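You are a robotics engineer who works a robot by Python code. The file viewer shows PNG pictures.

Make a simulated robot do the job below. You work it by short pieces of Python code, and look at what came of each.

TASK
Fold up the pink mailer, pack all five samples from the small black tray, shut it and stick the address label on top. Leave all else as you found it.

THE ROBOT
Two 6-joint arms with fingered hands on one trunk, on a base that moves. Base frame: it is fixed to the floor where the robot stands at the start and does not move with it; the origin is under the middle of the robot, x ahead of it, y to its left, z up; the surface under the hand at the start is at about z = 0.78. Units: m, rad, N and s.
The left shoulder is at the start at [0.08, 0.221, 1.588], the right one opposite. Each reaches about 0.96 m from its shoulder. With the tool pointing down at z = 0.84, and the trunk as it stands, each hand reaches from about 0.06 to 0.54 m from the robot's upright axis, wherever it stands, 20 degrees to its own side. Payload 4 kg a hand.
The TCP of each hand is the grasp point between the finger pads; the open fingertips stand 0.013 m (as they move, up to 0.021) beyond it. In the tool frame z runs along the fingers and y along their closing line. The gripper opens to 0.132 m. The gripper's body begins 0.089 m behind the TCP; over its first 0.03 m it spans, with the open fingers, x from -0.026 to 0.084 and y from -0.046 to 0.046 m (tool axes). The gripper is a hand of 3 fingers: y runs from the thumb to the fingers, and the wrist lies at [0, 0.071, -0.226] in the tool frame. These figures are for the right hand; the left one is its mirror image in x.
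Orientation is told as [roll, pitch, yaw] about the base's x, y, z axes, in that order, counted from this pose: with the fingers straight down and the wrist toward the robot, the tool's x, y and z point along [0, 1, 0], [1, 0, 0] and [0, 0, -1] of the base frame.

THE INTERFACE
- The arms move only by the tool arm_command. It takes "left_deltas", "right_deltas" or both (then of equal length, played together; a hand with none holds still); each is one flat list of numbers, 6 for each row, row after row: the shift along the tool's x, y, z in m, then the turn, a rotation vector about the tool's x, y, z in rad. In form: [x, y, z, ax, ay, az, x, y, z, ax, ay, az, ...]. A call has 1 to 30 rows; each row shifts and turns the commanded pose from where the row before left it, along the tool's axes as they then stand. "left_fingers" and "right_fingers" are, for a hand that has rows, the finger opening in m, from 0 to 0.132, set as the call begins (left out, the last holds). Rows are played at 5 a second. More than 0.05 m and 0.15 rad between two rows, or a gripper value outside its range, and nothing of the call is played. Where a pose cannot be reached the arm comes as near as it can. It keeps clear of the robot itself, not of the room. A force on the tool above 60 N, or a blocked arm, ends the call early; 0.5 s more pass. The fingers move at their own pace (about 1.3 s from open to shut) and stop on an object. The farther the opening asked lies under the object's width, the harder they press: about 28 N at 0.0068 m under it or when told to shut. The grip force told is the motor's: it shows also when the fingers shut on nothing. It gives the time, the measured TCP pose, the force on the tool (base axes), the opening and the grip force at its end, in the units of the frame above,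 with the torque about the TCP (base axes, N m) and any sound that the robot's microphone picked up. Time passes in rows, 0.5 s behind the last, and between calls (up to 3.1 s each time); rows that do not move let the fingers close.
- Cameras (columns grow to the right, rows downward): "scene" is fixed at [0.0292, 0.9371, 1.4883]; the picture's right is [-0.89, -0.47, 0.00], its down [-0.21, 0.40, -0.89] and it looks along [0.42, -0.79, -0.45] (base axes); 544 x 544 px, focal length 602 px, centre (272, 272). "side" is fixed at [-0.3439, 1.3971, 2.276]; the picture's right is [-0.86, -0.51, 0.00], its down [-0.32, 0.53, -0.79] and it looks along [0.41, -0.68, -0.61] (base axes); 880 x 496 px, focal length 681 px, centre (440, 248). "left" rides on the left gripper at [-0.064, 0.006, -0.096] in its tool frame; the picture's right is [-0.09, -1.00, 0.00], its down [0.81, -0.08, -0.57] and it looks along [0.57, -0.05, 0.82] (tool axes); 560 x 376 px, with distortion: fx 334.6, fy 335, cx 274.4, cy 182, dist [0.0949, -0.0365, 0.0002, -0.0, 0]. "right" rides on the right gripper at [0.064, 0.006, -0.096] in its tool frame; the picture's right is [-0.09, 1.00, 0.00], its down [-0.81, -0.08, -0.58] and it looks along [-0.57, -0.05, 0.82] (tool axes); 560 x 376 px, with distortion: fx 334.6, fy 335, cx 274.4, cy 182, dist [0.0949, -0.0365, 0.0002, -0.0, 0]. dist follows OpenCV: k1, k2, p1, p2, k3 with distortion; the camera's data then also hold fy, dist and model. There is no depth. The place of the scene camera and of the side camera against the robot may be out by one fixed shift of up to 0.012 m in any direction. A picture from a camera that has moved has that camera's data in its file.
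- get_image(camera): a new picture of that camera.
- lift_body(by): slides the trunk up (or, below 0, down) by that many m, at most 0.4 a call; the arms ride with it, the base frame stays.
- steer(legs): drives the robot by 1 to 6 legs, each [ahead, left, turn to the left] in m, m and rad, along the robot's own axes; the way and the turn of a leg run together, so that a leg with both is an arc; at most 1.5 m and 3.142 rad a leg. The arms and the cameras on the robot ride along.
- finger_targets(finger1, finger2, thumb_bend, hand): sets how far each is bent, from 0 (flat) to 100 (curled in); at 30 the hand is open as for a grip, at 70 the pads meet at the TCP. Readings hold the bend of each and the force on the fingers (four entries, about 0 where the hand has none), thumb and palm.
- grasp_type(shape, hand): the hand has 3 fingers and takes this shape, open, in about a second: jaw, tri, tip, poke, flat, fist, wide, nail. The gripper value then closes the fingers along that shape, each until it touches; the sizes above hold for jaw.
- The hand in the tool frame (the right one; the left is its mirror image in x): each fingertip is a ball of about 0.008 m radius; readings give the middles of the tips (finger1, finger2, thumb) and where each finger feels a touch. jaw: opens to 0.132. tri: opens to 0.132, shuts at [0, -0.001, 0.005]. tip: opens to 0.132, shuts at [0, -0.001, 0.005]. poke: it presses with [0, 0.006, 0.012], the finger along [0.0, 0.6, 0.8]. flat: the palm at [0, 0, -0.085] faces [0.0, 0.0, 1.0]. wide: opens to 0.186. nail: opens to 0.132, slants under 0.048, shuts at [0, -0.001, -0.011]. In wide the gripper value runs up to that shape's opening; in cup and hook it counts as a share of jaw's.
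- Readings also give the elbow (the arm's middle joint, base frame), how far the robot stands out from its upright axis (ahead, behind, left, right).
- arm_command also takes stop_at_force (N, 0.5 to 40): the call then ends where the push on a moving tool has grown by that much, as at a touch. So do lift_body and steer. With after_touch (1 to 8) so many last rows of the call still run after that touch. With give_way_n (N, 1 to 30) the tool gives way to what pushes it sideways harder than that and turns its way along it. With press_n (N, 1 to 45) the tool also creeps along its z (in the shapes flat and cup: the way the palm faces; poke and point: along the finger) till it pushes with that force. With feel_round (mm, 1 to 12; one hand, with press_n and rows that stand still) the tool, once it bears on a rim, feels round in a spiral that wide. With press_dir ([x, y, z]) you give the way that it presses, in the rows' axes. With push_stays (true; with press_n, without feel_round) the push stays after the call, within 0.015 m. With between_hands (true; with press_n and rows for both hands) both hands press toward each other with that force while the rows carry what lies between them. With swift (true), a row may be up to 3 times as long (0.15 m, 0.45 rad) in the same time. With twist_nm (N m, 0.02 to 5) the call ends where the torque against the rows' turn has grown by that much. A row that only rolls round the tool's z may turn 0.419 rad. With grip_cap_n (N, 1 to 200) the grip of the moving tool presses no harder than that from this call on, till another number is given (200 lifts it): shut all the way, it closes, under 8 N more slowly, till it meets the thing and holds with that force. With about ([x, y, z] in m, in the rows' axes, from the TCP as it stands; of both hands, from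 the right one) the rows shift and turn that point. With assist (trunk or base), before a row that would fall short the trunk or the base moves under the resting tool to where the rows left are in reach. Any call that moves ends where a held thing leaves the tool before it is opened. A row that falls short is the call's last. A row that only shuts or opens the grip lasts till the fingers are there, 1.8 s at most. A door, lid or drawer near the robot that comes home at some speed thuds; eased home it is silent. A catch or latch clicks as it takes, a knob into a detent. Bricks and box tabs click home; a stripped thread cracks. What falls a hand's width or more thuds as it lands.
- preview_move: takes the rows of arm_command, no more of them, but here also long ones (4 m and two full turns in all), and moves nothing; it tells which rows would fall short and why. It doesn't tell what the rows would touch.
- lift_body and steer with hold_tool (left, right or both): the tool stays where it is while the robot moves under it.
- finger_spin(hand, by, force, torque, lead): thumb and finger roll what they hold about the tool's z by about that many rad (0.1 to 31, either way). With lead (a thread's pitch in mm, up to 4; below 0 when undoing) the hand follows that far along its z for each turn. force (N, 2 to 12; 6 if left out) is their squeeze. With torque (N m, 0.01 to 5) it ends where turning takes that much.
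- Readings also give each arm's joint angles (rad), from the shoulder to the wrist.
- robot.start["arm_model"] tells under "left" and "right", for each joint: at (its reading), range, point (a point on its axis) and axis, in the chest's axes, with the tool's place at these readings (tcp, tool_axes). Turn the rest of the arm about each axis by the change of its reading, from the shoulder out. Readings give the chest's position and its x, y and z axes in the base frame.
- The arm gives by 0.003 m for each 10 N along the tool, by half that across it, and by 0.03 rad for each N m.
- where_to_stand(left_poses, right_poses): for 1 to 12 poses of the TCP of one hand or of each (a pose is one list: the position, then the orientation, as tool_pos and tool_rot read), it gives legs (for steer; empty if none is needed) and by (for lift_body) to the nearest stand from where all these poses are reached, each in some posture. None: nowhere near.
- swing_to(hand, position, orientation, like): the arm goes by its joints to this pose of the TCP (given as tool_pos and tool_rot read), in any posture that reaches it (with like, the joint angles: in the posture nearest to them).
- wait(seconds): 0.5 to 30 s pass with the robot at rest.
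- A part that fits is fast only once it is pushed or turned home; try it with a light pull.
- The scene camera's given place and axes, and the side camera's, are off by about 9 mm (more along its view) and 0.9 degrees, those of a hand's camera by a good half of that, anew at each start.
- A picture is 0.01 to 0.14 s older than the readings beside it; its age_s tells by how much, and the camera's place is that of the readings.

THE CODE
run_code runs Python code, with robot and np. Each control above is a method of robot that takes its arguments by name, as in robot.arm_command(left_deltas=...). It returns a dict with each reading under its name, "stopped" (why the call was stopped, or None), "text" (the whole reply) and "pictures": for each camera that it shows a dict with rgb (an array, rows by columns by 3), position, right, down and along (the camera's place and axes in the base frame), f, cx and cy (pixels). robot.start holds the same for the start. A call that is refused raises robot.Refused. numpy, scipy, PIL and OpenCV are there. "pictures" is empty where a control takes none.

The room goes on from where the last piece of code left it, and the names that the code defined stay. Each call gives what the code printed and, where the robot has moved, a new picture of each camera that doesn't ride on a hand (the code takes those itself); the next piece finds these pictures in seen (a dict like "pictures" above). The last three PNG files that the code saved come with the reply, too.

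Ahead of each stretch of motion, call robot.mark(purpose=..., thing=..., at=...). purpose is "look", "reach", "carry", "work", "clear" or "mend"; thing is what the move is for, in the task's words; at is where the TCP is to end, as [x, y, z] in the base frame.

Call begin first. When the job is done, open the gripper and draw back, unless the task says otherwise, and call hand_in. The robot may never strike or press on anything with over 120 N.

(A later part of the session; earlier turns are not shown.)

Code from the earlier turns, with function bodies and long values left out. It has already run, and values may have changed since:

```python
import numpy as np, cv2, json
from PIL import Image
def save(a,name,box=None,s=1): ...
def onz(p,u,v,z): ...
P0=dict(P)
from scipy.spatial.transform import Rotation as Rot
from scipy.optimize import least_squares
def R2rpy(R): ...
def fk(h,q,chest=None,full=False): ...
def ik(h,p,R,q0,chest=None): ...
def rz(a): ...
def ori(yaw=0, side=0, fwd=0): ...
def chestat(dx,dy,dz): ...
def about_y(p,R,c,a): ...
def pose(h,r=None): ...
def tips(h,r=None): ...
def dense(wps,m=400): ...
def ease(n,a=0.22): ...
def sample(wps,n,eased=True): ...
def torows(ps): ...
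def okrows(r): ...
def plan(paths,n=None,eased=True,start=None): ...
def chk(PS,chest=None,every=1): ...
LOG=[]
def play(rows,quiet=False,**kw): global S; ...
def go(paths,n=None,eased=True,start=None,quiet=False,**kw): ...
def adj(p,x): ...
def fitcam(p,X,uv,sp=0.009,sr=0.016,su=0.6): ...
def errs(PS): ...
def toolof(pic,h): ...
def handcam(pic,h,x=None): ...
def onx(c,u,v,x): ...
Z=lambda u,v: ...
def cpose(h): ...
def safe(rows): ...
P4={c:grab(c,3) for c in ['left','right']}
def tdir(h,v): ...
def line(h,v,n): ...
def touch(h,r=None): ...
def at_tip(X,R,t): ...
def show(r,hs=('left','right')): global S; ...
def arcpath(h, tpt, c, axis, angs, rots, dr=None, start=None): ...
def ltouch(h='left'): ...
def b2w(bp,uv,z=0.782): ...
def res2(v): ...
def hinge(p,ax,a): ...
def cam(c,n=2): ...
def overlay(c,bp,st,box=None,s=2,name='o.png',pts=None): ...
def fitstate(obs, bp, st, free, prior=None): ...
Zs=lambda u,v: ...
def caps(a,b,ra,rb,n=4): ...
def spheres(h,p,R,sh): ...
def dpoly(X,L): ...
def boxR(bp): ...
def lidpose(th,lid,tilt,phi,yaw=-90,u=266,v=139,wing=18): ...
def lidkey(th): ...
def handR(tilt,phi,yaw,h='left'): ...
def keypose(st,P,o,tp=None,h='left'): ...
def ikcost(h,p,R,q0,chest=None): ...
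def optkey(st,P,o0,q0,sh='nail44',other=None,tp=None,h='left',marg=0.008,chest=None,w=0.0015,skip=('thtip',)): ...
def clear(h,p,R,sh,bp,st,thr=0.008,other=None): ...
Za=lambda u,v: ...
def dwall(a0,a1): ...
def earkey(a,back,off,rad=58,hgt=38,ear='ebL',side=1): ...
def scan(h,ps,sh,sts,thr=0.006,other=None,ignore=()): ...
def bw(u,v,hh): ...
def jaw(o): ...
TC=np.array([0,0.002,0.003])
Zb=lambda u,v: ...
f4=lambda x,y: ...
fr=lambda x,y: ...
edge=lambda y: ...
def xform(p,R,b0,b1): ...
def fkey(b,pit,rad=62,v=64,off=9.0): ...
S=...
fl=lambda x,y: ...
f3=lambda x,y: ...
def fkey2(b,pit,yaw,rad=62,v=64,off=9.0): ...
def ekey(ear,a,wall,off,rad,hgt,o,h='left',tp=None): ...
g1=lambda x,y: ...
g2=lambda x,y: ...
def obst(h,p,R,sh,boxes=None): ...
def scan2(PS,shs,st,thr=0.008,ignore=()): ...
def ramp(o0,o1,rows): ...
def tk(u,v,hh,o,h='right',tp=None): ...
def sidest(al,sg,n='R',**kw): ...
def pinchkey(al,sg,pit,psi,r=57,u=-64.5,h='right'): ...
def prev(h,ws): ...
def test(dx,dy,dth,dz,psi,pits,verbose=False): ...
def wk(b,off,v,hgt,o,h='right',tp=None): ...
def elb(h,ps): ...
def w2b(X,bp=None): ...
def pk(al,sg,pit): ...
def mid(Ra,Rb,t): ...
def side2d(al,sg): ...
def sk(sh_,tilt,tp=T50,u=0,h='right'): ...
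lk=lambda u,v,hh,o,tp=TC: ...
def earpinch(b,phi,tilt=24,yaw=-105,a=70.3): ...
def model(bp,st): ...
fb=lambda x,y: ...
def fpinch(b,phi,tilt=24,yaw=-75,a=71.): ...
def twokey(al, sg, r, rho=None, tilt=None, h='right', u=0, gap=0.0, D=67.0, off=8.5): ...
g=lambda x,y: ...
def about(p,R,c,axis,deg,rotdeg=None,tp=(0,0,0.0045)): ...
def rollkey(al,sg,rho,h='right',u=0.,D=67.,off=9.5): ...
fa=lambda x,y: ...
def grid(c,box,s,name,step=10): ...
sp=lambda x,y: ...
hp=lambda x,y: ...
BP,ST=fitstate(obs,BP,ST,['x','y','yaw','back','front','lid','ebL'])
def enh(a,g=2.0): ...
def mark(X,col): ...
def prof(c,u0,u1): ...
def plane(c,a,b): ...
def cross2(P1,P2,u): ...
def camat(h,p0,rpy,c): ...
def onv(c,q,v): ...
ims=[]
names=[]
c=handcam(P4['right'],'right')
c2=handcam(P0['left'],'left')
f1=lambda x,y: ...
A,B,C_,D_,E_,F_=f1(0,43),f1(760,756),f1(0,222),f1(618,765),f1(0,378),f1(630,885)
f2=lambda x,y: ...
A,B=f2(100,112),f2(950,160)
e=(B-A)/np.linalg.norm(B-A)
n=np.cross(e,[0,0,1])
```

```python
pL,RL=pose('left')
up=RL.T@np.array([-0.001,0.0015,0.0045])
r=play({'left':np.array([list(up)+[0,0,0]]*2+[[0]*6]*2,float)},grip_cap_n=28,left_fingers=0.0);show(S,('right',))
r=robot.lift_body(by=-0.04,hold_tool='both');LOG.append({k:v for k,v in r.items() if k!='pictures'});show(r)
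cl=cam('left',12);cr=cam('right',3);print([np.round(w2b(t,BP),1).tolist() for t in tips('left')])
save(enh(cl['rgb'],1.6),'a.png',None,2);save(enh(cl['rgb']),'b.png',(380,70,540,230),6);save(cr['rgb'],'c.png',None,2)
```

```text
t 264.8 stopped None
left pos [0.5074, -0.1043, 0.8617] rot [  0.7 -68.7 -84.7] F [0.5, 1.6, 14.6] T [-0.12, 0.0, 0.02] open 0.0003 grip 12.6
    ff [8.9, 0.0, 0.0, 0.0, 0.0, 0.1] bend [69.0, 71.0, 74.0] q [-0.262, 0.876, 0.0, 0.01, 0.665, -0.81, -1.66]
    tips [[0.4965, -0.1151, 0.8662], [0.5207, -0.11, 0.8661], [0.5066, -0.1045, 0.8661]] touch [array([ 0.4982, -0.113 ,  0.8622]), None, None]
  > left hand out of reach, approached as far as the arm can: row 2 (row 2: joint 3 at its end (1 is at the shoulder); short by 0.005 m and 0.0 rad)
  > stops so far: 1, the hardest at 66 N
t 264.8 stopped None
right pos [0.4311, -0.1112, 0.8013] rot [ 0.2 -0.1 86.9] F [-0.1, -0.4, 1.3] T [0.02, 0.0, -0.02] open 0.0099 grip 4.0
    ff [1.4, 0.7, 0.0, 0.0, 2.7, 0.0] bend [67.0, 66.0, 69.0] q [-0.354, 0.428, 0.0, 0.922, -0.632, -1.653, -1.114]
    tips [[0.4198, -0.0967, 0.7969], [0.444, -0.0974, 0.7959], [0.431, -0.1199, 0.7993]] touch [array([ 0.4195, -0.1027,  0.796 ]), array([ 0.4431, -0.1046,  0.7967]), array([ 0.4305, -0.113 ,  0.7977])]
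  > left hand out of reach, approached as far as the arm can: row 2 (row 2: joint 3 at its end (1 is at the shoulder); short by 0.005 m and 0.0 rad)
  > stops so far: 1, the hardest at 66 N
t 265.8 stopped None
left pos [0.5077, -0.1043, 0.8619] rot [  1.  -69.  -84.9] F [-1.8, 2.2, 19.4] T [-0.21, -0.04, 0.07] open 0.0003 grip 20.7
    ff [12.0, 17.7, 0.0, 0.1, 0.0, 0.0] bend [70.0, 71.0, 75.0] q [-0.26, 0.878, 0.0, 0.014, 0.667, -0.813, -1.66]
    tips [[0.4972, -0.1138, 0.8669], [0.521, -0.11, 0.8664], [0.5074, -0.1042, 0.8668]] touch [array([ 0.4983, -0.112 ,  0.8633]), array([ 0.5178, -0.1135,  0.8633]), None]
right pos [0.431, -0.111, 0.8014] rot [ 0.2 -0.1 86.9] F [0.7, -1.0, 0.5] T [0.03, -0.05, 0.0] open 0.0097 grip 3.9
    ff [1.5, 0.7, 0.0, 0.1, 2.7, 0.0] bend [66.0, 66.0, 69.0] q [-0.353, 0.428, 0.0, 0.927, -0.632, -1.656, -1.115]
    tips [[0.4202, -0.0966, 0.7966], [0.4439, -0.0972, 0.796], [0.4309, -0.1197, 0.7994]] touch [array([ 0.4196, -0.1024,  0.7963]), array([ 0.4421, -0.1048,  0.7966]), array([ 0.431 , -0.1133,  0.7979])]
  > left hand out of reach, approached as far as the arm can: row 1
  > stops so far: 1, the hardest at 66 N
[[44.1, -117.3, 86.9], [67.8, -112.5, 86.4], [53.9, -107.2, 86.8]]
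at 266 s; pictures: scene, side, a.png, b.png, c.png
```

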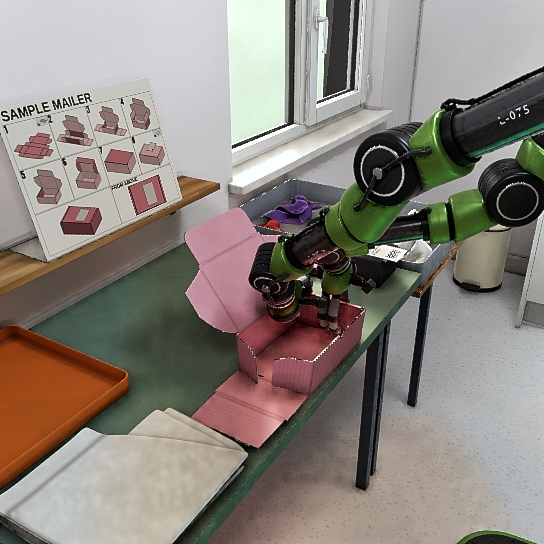

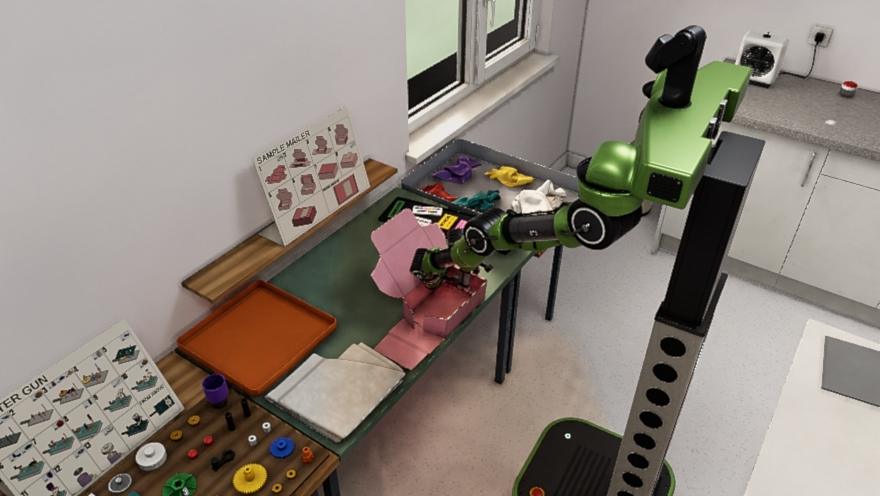

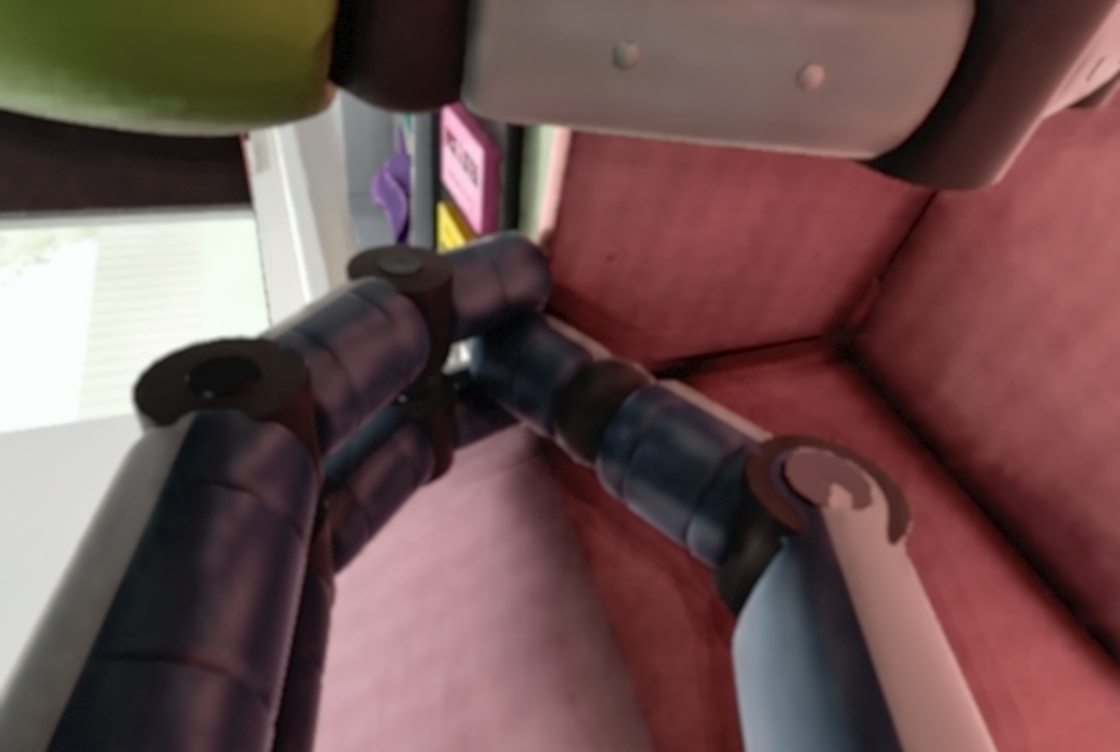

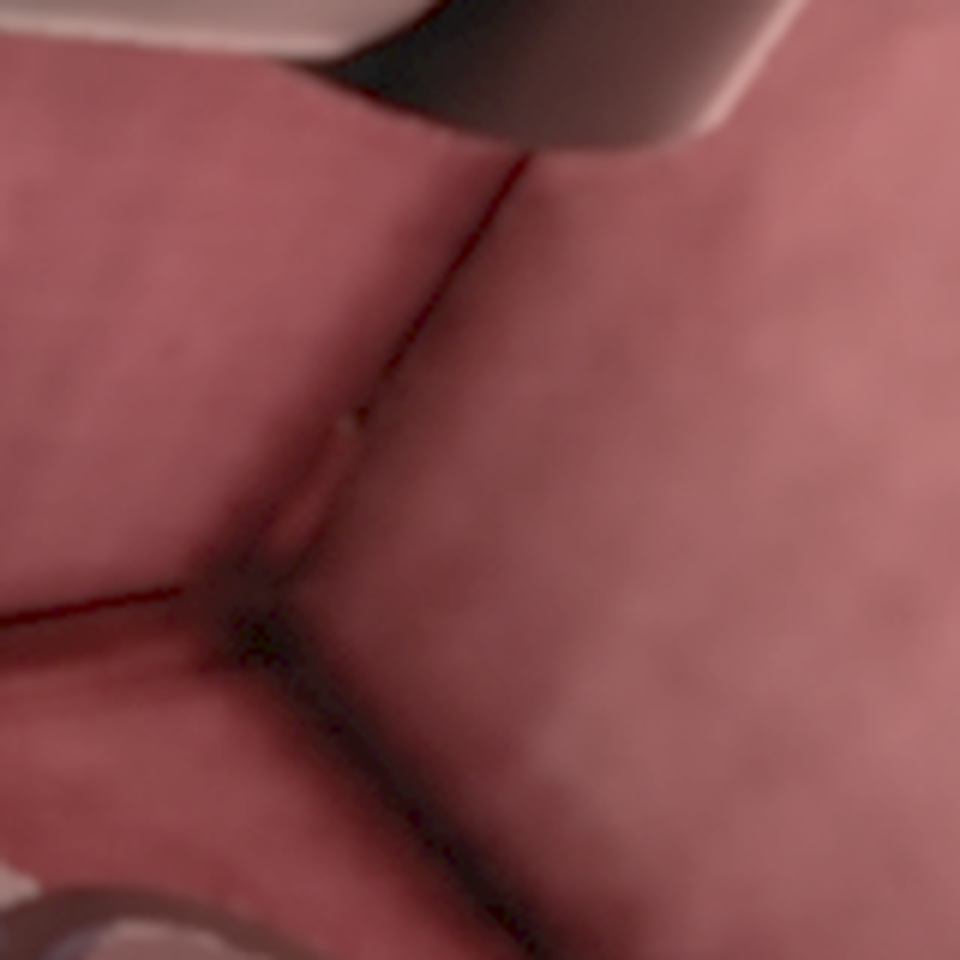

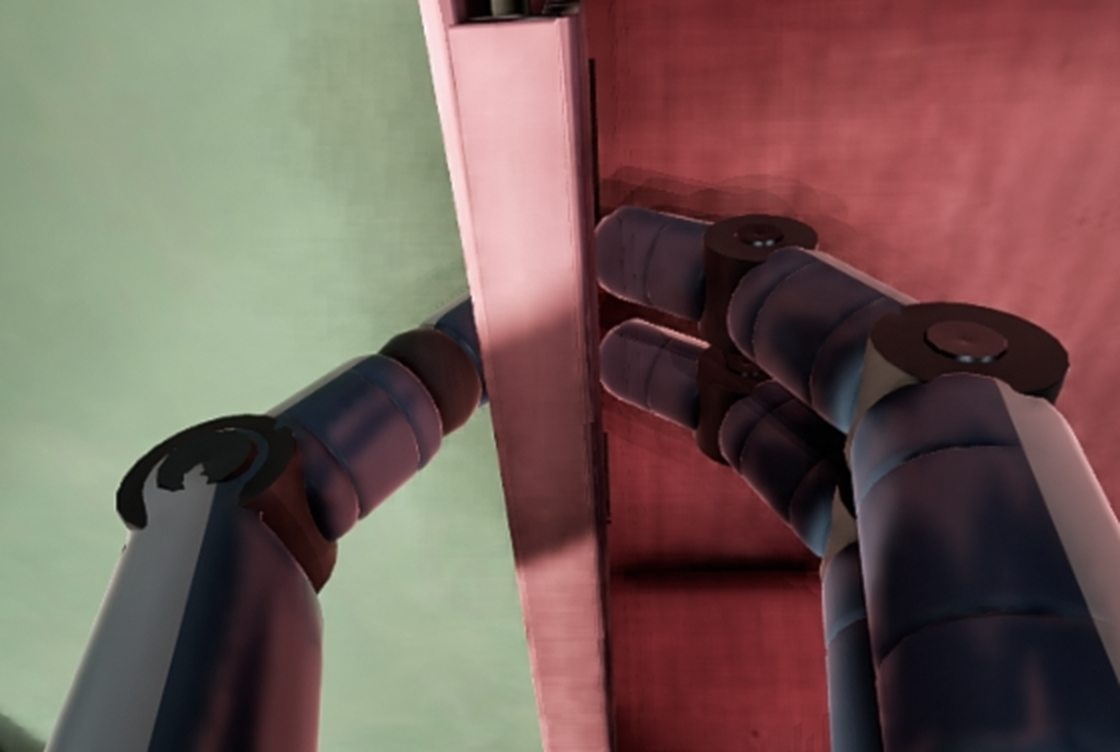

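```python
pL,RL=pose('left')
for d in [(0,0,0.012),(0,0,0.025),(-0.005,0.008,0.015),(-0.005,0.015,0.03)]:
    print(d,prev('left',[(pL+np.array(d),RL)])[:330])
q=np.array(S['left_joint angles'])
for a in (0.0,0.035,0.1,0.2,0.3,0.45,0.6):
    q2=q.copy();q2[3]=a;P=fk('left',q2,None,True)[2];print(a,np.linalg.norm(P[5]-P[1]))
```

```text
(0, 0, 0.012) left hand would fall short: row 1 (row 1: joint 3 at its end (1 is at the shoulder); short by 0.01 m and 0.0 rad; another posture of the arm reaches the last pose; with assist the robot looks for a place from which the rows are in reach)
left fingertips at the last pose, as now bent (base frame): [[0.492, -0.113, 0.874], [0.516,
(0, 0, 0.025) left hand would fall short: row 1 (row 1: joint 3 at its end (1 is at the shoulder); short by 0.023 m and 0.0 rad; another posture of the arm reaches the last pose; with assist the robot looks for a place from which the rows are in reach)
left fingertips at the last pose, as now bent (base frame): [[0.492, -0.113, 0.887], [0.516
(-0.005, 0.008, 0.015) left hand would fall short: row 1 (row 1: joint 3 at its end (1 is at the shoulder); short by 0.017 m and 0.0 rad; another posture of the arm reaches the last pose; with assist the robot looks for a place from which the rows are in reach)
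left fingertips at the last pose, as now bent (base frame): [[0.487, -0.105, 0.877], [0.511
(-0.005, 0.015, 0.03) left hand would fall short: row 1 (row 1: joint 3 at its end (1 is at the shoulder); short by 0.033 m and 0.0 rad; another posture of the arm reaches the last pose; with assist the robot looks for a place from which the rows are in reach)
left fingertips at the last pose, as now bent (base frame): [[0.488, -0.098, 0.892], [0.511
0.0 0.7169936262034363
0.035 0.7182130739671133
0.1 0.7198952088503683
0.2 0.7210011389980725
0.3 0.7203086306609437
0.45 0.7159028315121998
0.6 0.7074804244609902
at 266 s; pictures: scene, side
```

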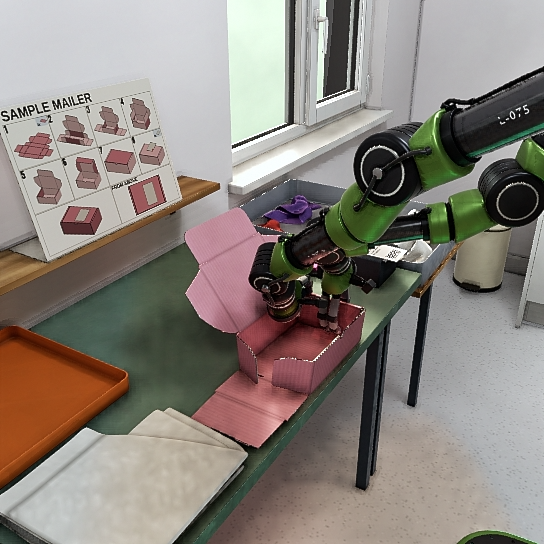

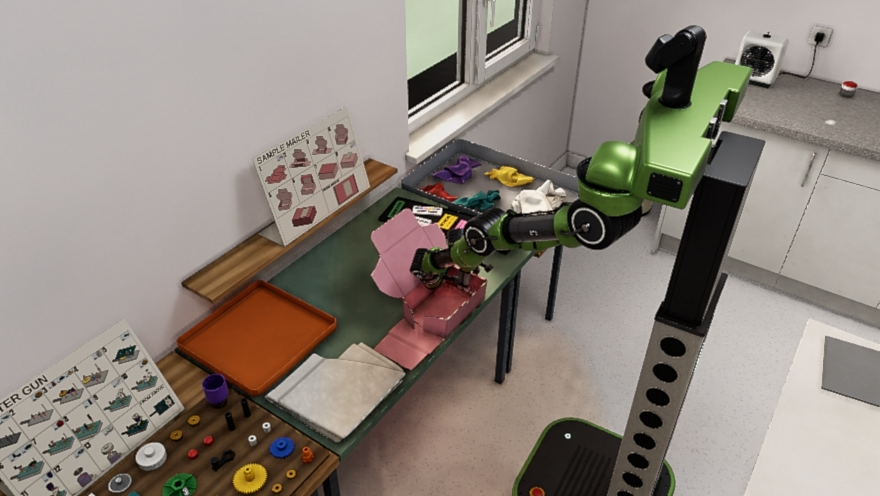

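```python
q=np.array(S['left_joint angles']);pL,RL=pose('left');pf,Rf=fk('left',q);off=pL-pf;print(off)
oth=spheres('right',*pose('right'),'jaw0')
tgt=pL+np.array([-0.002,0.004,0.022])
def f(x):
    qq=np.array([x[0],x[1],0,0.07,x[2],x[3],x[4]]);p,R=fk('left',qq);return np.r_[(p+off-tgt)*1000,Rot.from_matrix(R@Rf.T).as_rotvec()*10]
x=least_squares(f,q[[0,1,4,5,6]]).x;q1=np.array([x[0],x[1],0,0.07,x[2],x[3],x[4]]);p1,R1=fk('left',q1);p1=p1+off;R1=R1@Rf.T@RL
print(np.round(q1,3),np.round(np.degrees(Rot.from_matrix(R1@RL.T).as_rotvec()),1),clear('left',p1,R1,'jaw0',BP,ST,thr=0.012,other=oth))
print(prev('left',[(p1,R1)])[:300])
k2=tk(50,-104,112,(68,0,-82),'left',TC)
q2,e=ik('left',k2[0]-off,k2[1],[-0.265,0.585,0,0.667,0.508,-1.121,-1.4]);print(np.round(q2,3),e)
for t in np.linspace(0,1,7):
    p,R=fk('left',q1+t*(q2-q1));p=p+off;print(round(t,2),np.round(w2b(p,BP),1),clear('left',p,R,'jaw0',BP,ST,thr=0.010,other=oth))
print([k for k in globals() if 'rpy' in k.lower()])
```

```text
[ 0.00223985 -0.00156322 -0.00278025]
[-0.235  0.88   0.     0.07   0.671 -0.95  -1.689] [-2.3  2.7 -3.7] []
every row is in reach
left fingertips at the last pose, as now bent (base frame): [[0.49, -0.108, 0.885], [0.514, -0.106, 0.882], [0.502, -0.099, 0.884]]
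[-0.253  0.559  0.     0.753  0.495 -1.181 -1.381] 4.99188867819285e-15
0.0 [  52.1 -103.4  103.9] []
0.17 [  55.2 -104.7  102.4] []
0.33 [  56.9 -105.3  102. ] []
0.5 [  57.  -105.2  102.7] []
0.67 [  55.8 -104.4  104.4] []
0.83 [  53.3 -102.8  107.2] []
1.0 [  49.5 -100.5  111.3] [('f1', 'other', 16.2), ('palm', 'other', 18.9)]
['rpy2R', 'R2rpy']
at 266 s; pictures: scene, side
```

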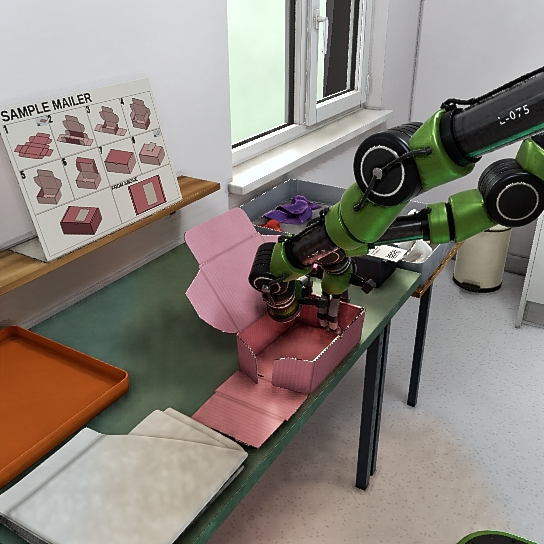

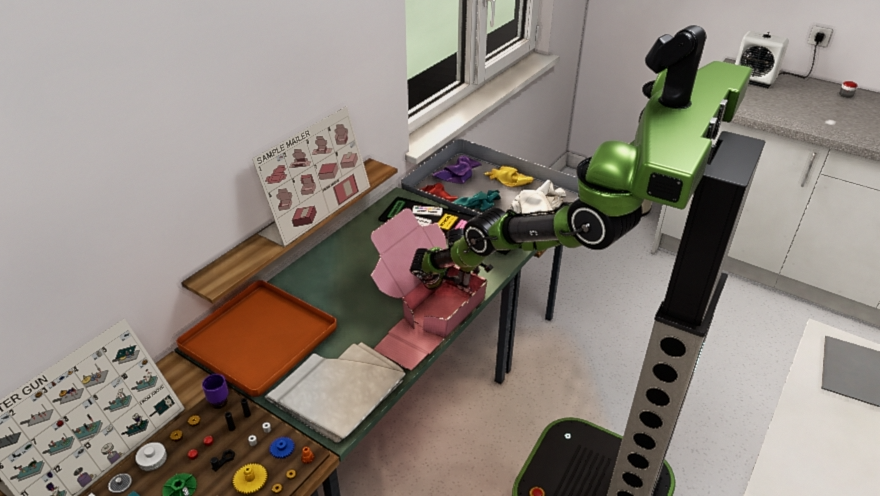

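```python
robot.mark(purpose='mend',thing='left elbow at its stop, over the right wall of the pink mailer',at=[float(x) for x in k2[0]])
PS,rows=plan({'left':[(p1+[0,0,0.003],R1)]},n=3)
r=play(rows);show(S,('right',))
def logr(r,hs=('left','right')):
    LOG.append({k:v for k,v in r.items() if k!='pictures'});show(r,hs);return r
if not r['stopped'] and pose('left')[0][2]>0.876:
    if S['left_joint angles'][3]<0.25:
        r=logr(robot.swing_to(hand='left',position=[float(x) for x in k2[0]],orientation=[float(x) for x in R2rpy(k2[1])],like=[float(x) for x in q2]))
cl=cam('left',12);cr=cam('right',3);print([np.round(w2b(t,BP),1).tolist() for t in tips('left')])
save(enh(cl['rgb'],1.6),'a.png',None,2);save(enh(cl['rgb']),'b.png',(400,70,560,230),6);save(cr['rgb'],'c.png',None,2)
```

```text
t 267.1 stopped None
left pos [0.5042, -0.0999, 0.8802] rot [ -9.1 -70.2 -79.2] F [-0.2, -0.4, -0.2] T [0.04, 0.01, 0.0] open 0.0003 grip 27.5
    ff [0.0, 0.0, 0.0, 0.1, 0.0, 0.1] bend [73.0, 73.0, 76.0] q [-0.239, 0.899, 0.0, 0.026, 0.668, -0.935, -1.696]
    tips [[0.4922, -0.1049, 0.8811], [0.5167, -0.103, 0.8791], [0.5041, -0.0994, 0.8845]] touch None
  > stops so far: 1, the hardest at 66 N
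t 267.1 stopped None
right pos [0.4316, -0.1118, 0.8017] rot [ 0.2 -0.2 86.9] F [0.7, 0.7, 1.2] T [0.02, -0.02, -0.02] open 0.0096 grip 3.8
    ff [1.8, 1.1, 0.0, 0.0, 2.4, 0.0] bend [66.0, 66.0, 69.0] q [-0.354, 0.422, 0.0, 0.937, -0.632, -1.66, -1.119]
    tips [[0.4196, -0.096, 0.7969], [0.4445, -0.098, 0.7963], [0.4315, -0.1205, 0.7997]] touch [array([ 0.4201, -0.1031,  0.7969]), array([ 0.4423, -0.105 ,  0.7963]), array([ 0.4313, -0.1121,  0.7985])]
  > stops so far: 1, the hardest at 66 N
t 269.6 stopped None
left pos [0.5037, -0.0965, 0.8915] rot [ -0.7 -68.1 -83.8] F [0.2, 0.0, 0.0] T [0.02, -0.01, 0.02] open 0.0003 grip 27.8
    ff [0.0, 0.0, 0.0, 0.0, 0.0, 0.1] bend [73.0, 73.0, 77.0] q [-0.253, 0.552, 0.0, 0.768, 0.499, -1.189, -1.381]
    tips [[0.4917, -0.1012, 0.8905], [0.5164, -0.0988, 0.8909], [0.5034, -0.0962, 0.8958]] touch None
right pos [0.4314, -0.1118, 0.8016] rot [ 0.2 -0.1 86.9] F [0.2, 0.6, 0.2] T [0.0, -0.04, -0.03] open 0.0096 grip 3.8
    ff [1.8, 1.1, 0.0, 0.1, 2.5, 0.0] bend [66.0, 66.0, 69.0] q [-0.354, 0.422, 0.0, 0.939, -0.632, -1.662, -1.119]
    tips [[0.4194, -0.096, 0.7968], [0.4443, -0.098, 0.7962], [0.4313, -0.1205, 0.7996]] touch [array([ 0.4198, -0.1034,  0.7956]), array([ 0.4437, -0.1044,  0.797 ]), array([ 0.431 , -0.1129,  0.7987])]
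  > stops so far: 1, the hardest at 66 N
[[38.2, -104.9, 110.5], [62.7, -101.5, 110.9], [49.6, -99.4, 115.8]]
at 270 s; pictures: scene, side, a.png, b.png, c.png
```

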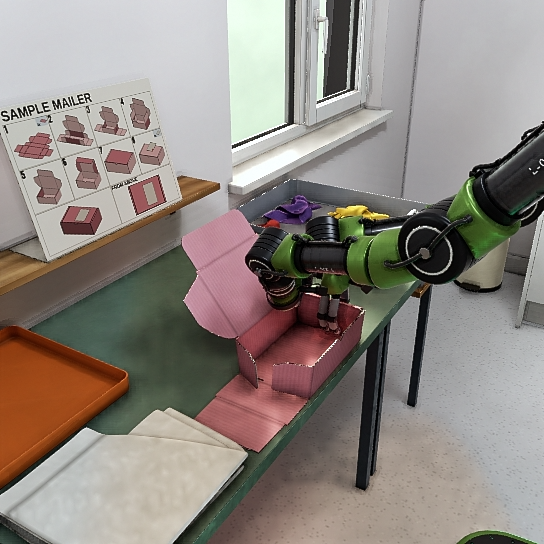

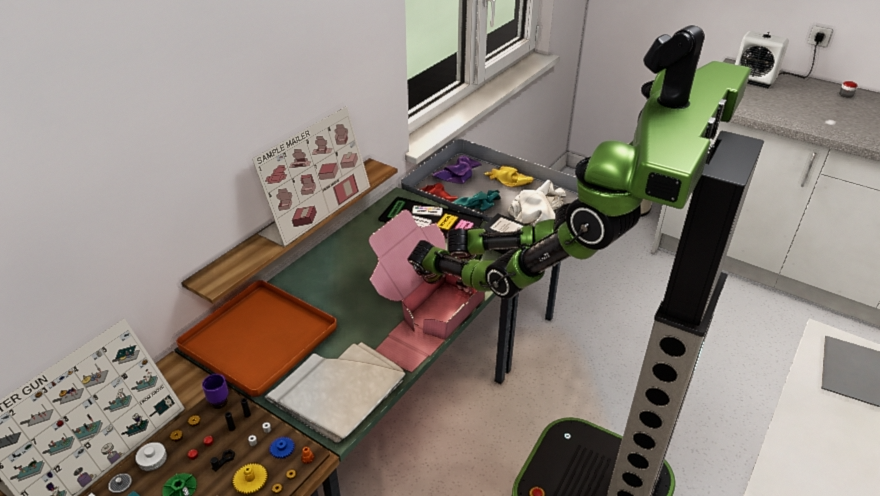

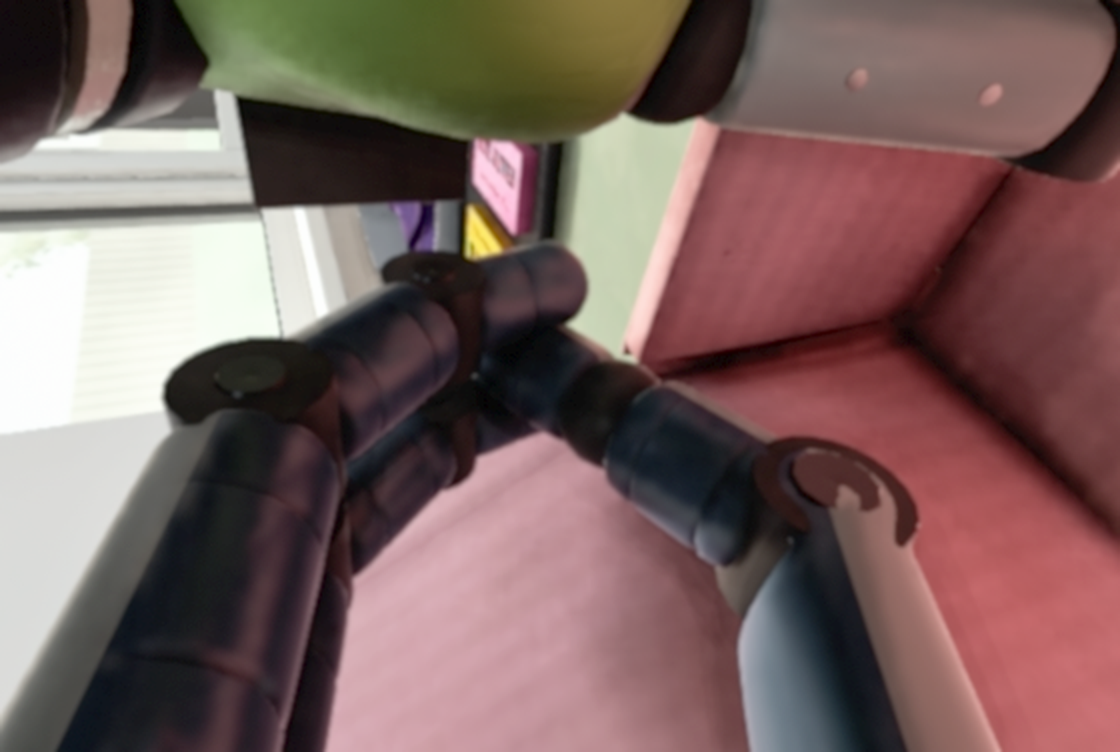

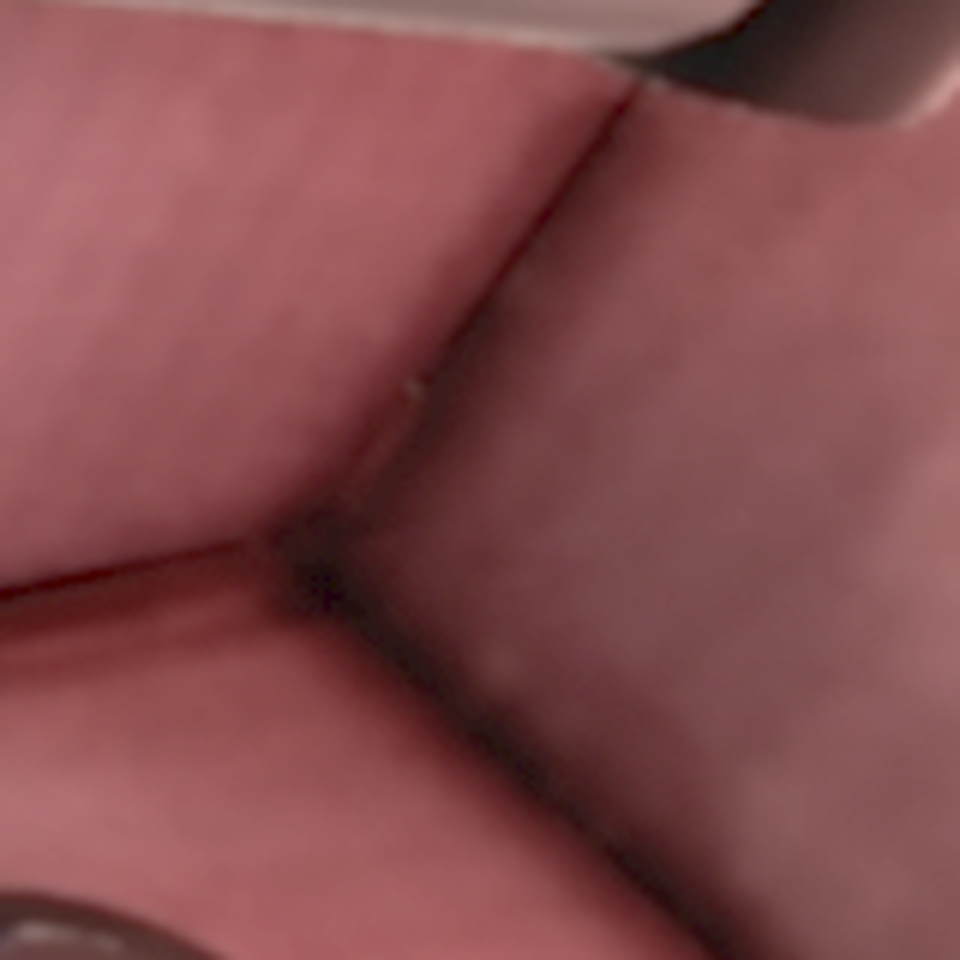

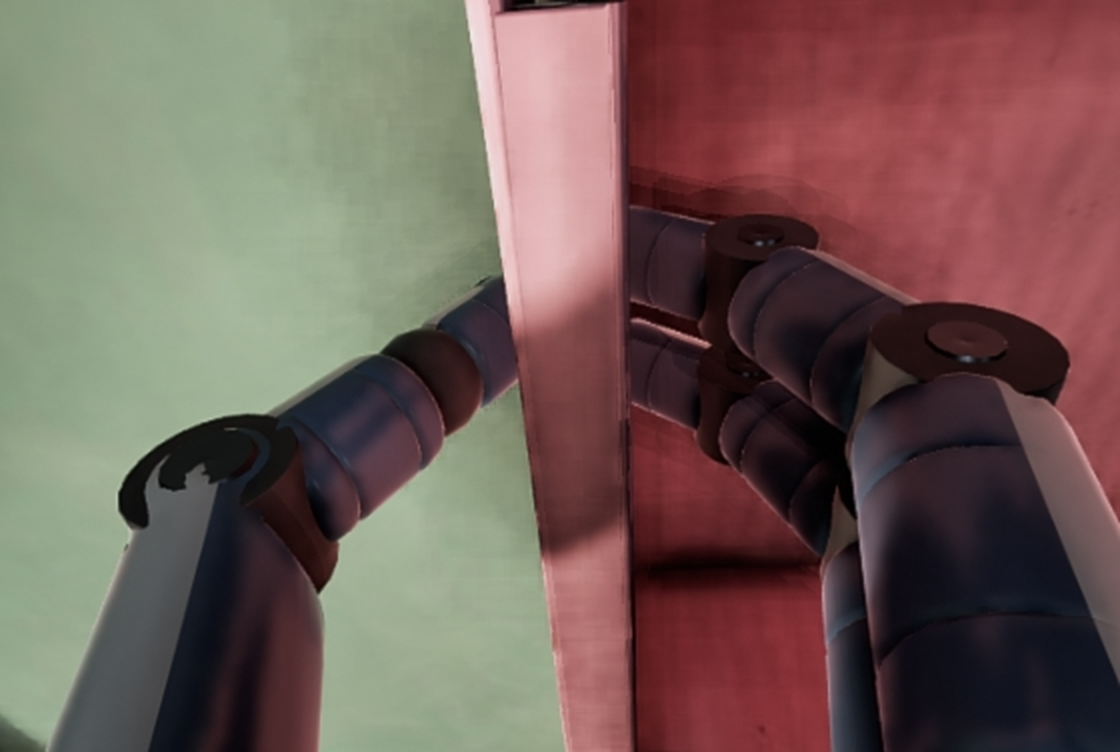

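```python
for nm,Lq,Rq in [('inner corner',[(718,128),(642,358)],[(620,10),(628,750)]),('outer',[(697,122),(626,345)],[(466,0),(562,750)])]:
    print(nm,cross2(plane(cl,hp(*Lq[0]),hp(*Lq[1])),plane(cr,hp(*Rq[0]),hp(*Rq[1])),45))
robot.mark(purpose='work',thing='right wall tabs of the pink mailer',at=[float(x) for x in bw(48,-110,88)])
r=logr(robot.lift_body(by=-0.03,hold_tool='both'))
print([np.round(w2b(t,BP),1).tolist() for t in tips('left')])
for o in [(62,0,-92),(60,0,-97),(64,0,-88)]:
    k=tk(48,-112,74,o,'left',TC);k1=tk(48,-112,88,o,'left',TC)
    print(o,np.round(ik('left',*k,S['left_joint angles'])[0],2),[c for c in clear('left',*k1,'jaw0',BP,ST,thr=0.010,other=oth) if c[1] not in('ebR','outR','spR','inR')])
```

```text
inner corner [  45.  -113.4   80.9]
outer [  45.  -121.6   79.9]
t 270.9 stopped None
left pos [0.504, -0.0976, 0.8918] rot [ -0.6 -68.1 -83.8] F [-0.3, -0.2, -0.7] T [-0.01, 0.05, -0.02] open 0.0003 grip 28.3
    ff [0.0, 0.1, 0.0, 0.0, 0.0, 0.0] bend [73.0, 73.0, 77.0] q [-0.253, 0.51, 0.0, 0.929, 0.48, -1.292, -1.323]
    tips [[0.492, -0.1024, 0.8907], [0.5167, -0.0999, 0.8912], [0.5037, -0.0973, 0.8961]] touch None
right pos [0.4314, -0.1122, 0.8019] rot [ 0.2 -0.1 86.9] F [0.9, -0.6, 0.5] T [0.0, 0.01, -0.03] open 0.0095 grip 4.1
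    ff [1.7, 1.0, 0.0, 0.1, 2.4, 0.0] bend [66.0, 66.0, 69.0] q [-0.354, 0.393, 0.0, 1.072, -0.641, -1.745, -1.182]
    tips [[0.4194, -0.0964, 0.7971], [0.4443, -0.0984, 0.7965], [0.4313, -0.1209, 0.7999]] touch [array([ 0.4195, -0.1034,  0.7963]), array([ 0.4429, -0.1051,  0.7971]), array([ 0.4315, -0.1137,  0.799 ])]
  > stops so far: 1, the hardest at 66 N
[[38.5, -106.0, 110.7], [63.1, -102.6, 111.2], [50.0, -100.5, 116.1]]
(62, 0, -92) [-0.28  0.78  0.    0.36  0.42 -1.1  -1.55] [('wrist', 'other', 18.0), ('f1', 'other', 19.0)]
(60, 0, -97) [-0.29  0.87  0.    0.21  0.39 -1.06 -1.62] []
(64, 0, -88) [-0.28  0.69  0.    0.53  0.44 -1.14 -1.47] [('wrist', 'other', 16.1), ('f1', 'other', 17.7)]
at 271 s; pictures: scene, side
```

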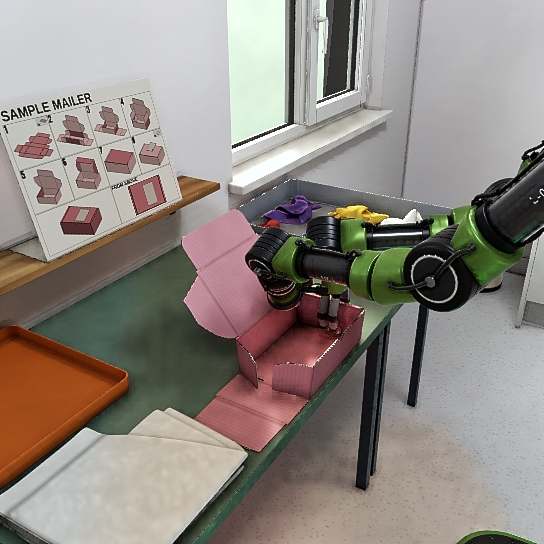

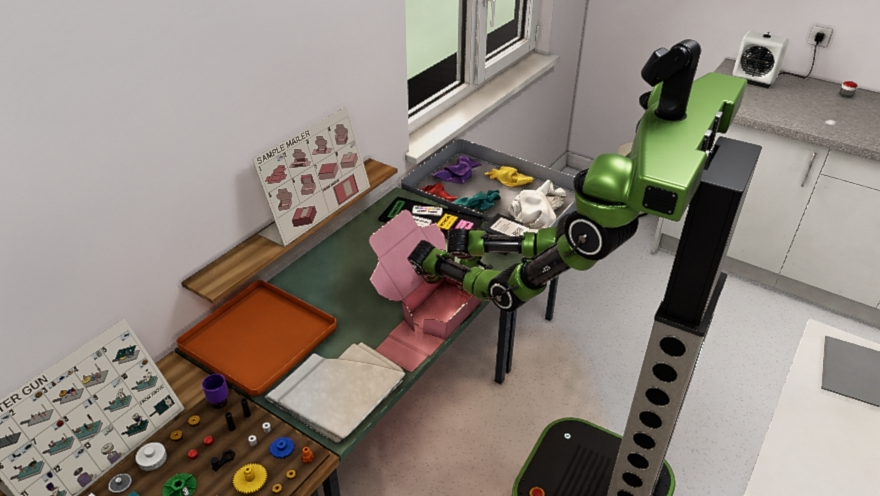

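```python
pL,RL=pose('left')
d=bw(0,-8,0)-bw(0,0,0)
PS,rows=plan({'left':[(pL+d*0.8+[0,0,-0.010],RL),(pL+d+[0,0,-0.023],RL)]},n=4)
r=play(rows);print([np.round(w2b(t,BP),1).tolist() for t in tips('left')])
pL,RL=pose('left')
dn=boxR(BP)@np.array([0,0.10,-1.]);dn/=np.linalg.norm(dn)
r=play({'left':np.zeros((8,6))},press_n=42,press_dir=[float(x) for x in RL.T@dn]);show(S,('right',))
cl=cam('left',12);cr=cam('right',3);print([np.round(w2b(t,BP),1).tolist() for t in tips('left')])
save(enh(cl['rgb'],1.6),'a.png',None,2);save(enh(cl['rgb']),'b.png',(380,70,540,230),6);save(cr['rgb'],'c.png',None,2)
```

```text
t 272.2 stopped None
left pos [0.5034, -0.1051, 0.8682] rot [ -0.6 -68.2 -83.7] F [0.2, -0.3, 0.3] T [-0.01, -0.01, 0.0] open 0.0003 grip 28.5
    ff [0.0, 0.0, 0.0, 0.0, 0.0, 0.0] bend [73.0, 73.0, 77.0] q [-0.267, 0.543, 0.0, 0.803, 0.494, -1.204, -1.354]
    tips [[0.4914, -0.1099, 0.8672], [0.5161, -0.1074, 0.8676], [0.5031, -0.1048, 0.8725]] touch None
  > stops so far: 1, the hardest at 66 N
[[38.2, -113.5, 87.2], [62.8, -110.1, 87.6], [49.7, -108.0, 92.5]]
t 274.2 stopped None
left pos [0.5042, -0.1019, 0.8572] rot [  1.1 -69.7 -85.6] F [-9.8, 3.7, 36.7] T [-0.54, -0.04, -0.09] open 0.0003 grip 19.6
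    ff [21.0, 24.4, 0.0, 0.1, 0.1, 0.0] bend [67.0, 68.0, 76.0] q [-0.255, 0.602, 0.0, 0.637, 0.543, -1.11, -1.442]
    tips [[0.4934, -0.1136, 0.8661], [0.5172, -0.1099, 0.8654], [0.5049, -0.1012, 0.8673]] touch [array([ 0.4938, -0.1129,  0.861 ]), array([ 0.5143, -0.1165,  0.8629]), None]
  > stops so far: 1, the hardest at 66 N
t 274.2 stopped None
right pos [0.4307, -0.1103, 0.8027] rot [ 0.  -0.1 86.9] F [3.2, -1.1, 1.5] T [0.0, -0.01, -0.04] open 0.0092 grip 3.5
    ff [1.7, 0.4, 0.1, 0.0, 3.4, 0.0] bend [67.0, 66.0, 69.0] q [-0.353, 0.401, 0.0, 1.052, -0.641, -1.737, -1.176]
    tips [[0.4194, -0.0954, 0.7973], [0.4438, -0.0969, 0.7977], [0.4302, -0.1196, 0.7986]] touch [array([ 0.4181, -0.1019,  0.7973]), array([ 0.4424, -0.1039,  0.7978]), array([ 0.4299, -0.1132,  0.7999])]
  > stops so far: 1, the hardest at 66 N
[[40.3, -117.2, 86.1], [63.9, -112.6, 85.4], [51.3, -104.3, 87.3]]
at 274 s; pictures: scene, side, a.png, b.png, c.png
```

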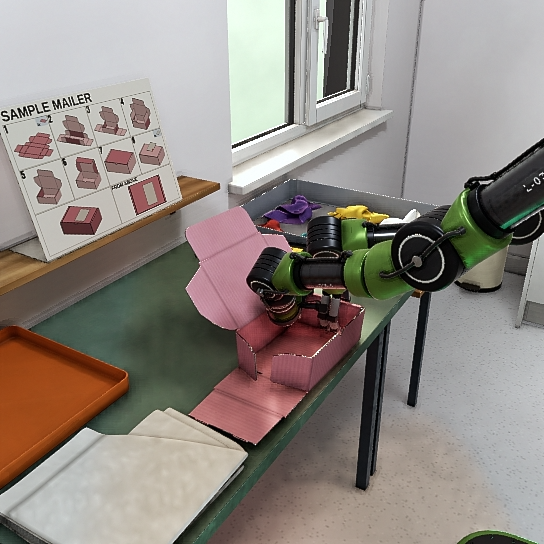

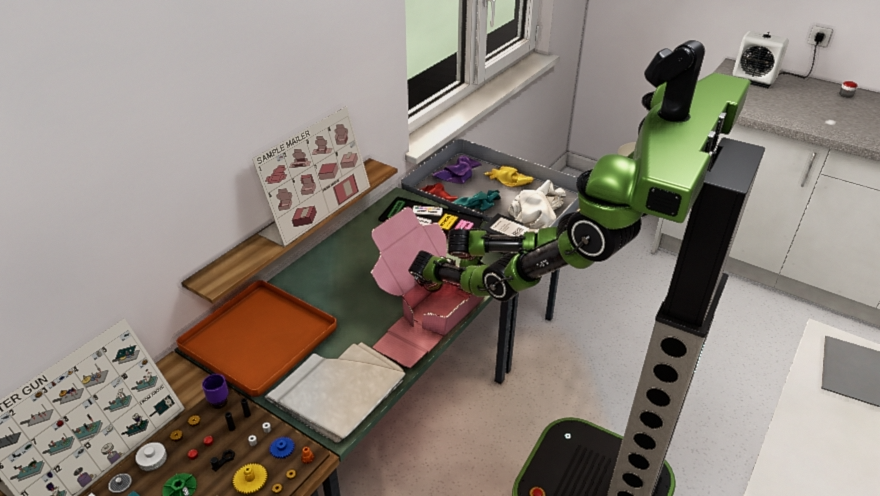

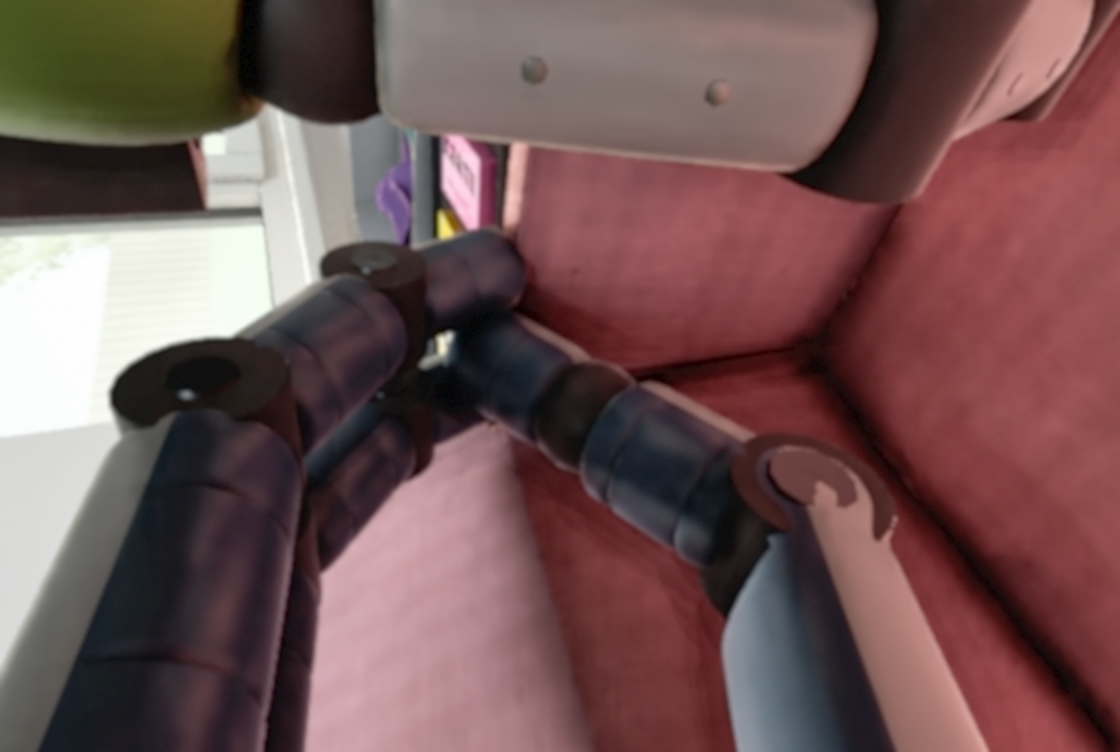

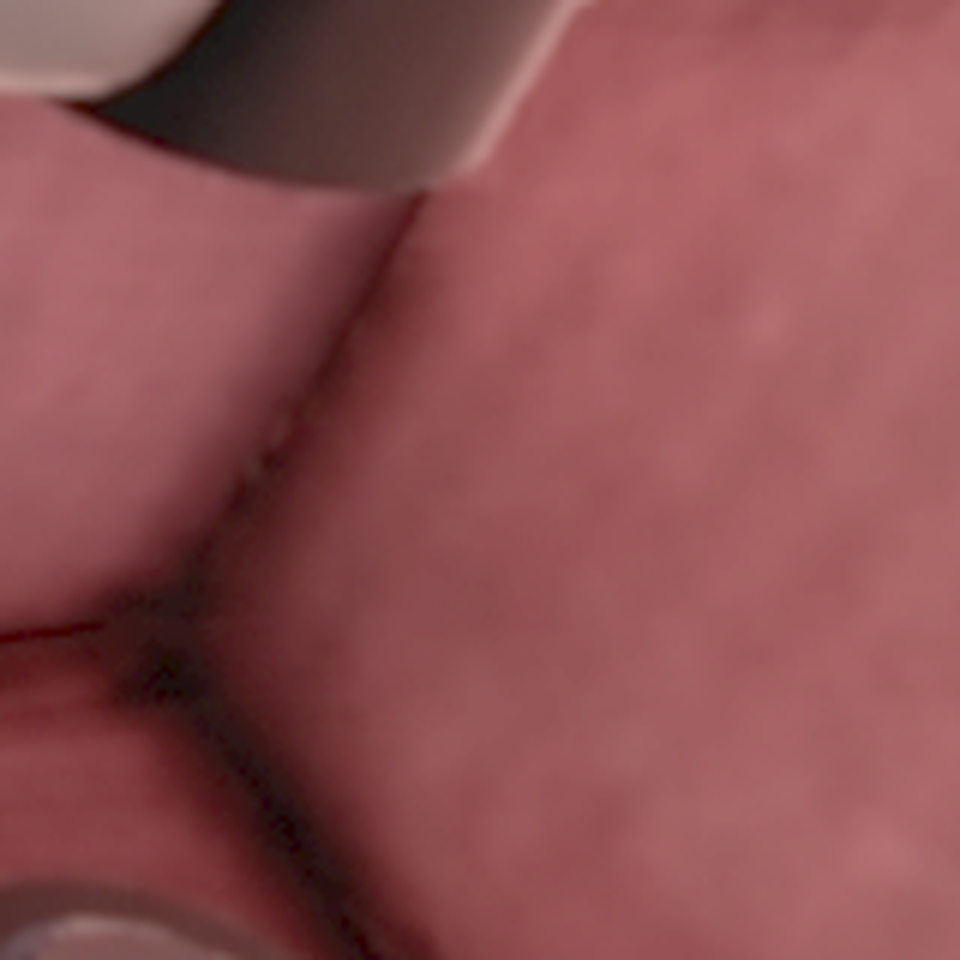

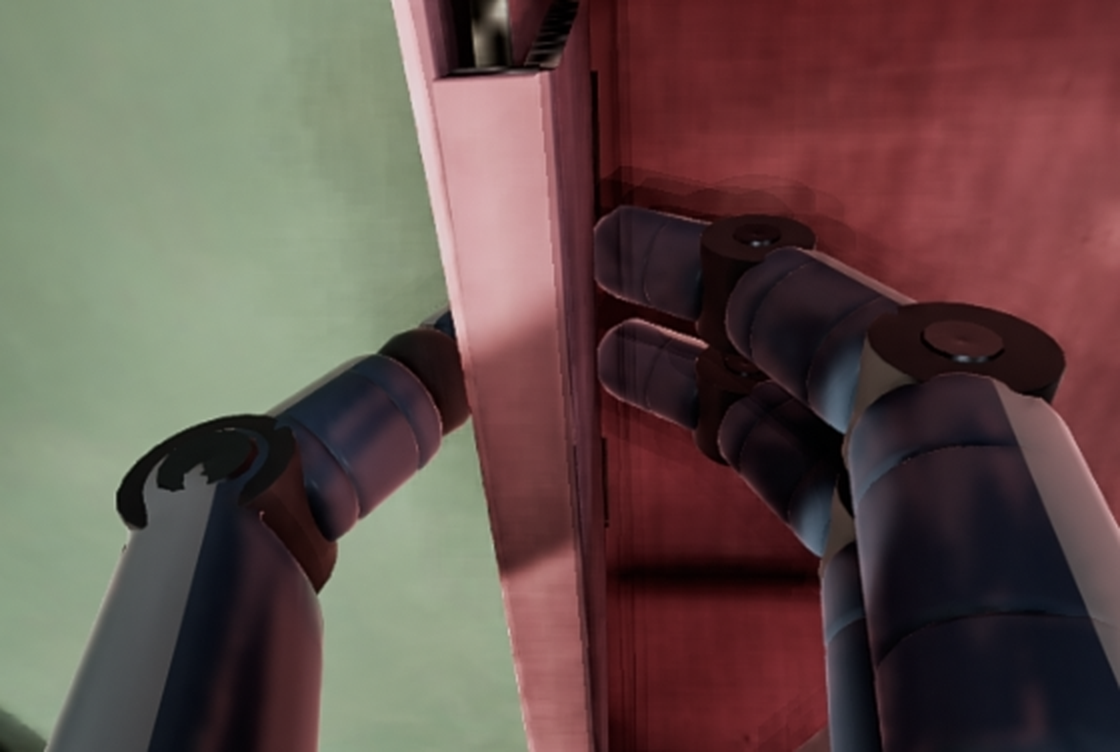

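```python
allk=set()
for r in LOG:
    allk|=set(r.keys())
    for l in r['text'].split('\n'):
        if any(w in l.lower() for w in ('click','sound','heard','thud','micro')): print(r['t'],l)
print(sorted(allk));print(len(LOG))
print(S['text'][-600:])
cs=cam('scene',4);overlay(cs,BP,ST,(180,200,400,470),4,'a.png');
```

```text
['chest axes', 'chest position', 'left hand out of reach, approached as far as the arm can', "left joints allow a turn about the tool's z of", 'left_bend', 'left_contact_force', 'left_elbow', 'left_finger forces', 'left_fingertips', 'left_grip_force', 'left_joint angles', 'left_mean force', 'left_opening', 'left_shape', 'left_still pressing with', 'left_tool_pos', 'left_tool_rot', 'left_touch', 'left_wrist_torque', "right joints allow a turn about the tool's z of", 'right_bend', 'right_contact_force', 'right_elbow', 'right_finger forces', 'right_fingertips', 'right_grip_force', 'right_joint angles', 'right_mean force', 'right_opening', 'right_shape', 'right_still pressing with', 'right_tool_pos', 'right_tool_rot', 'right_touch', 'right_wrist_torque', 'robot x, y, heading', 'stands out', 'stopped', 'stopped in row 14 (left hand)', 'stopped in row 3 (left hand)', 'stopped in row 5 (left hand)', 'stopped in row 5 (right hand)', 'stopped in row 8 (left hand)', 'stops so far', 't', 'text', 'trunk travel left (down, up)']
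95
0141, 0.005], [0.0, -0.0093, 0.0041]]
right_touch: [[0.013, 0.0077, 0.0054], [-0.0113, 0.007, 0.0049], [0.0006, -0.0029, 0.0028]]
right_joint angles: [-0.353, 0.401, 0.0, 1.052, -0.641, -1.737, -1.176]
right_elbow: [0.1224, -0.159, 1.1062]
left joints allow a turn about the tool's z of: [1.222, -0.175]
trunk travel left (down, up): [-0.687, 0.153]
robot x, y, heading: [-0.1304, -0.0033, 0.004]
stands out: [0.661, 0.29, 0.31, 0.312]
chest position: [-0.1315, -0.0004, 1.4347]
chest axes: [[1.0, 0.0042, 0.0017], [-0.0042, 1.0, -0.0009], [-0.0017, 0.0009, 1.0]]
stops so far: 1, the hardest at 66 N
at 274 s; pictures: a.png
```

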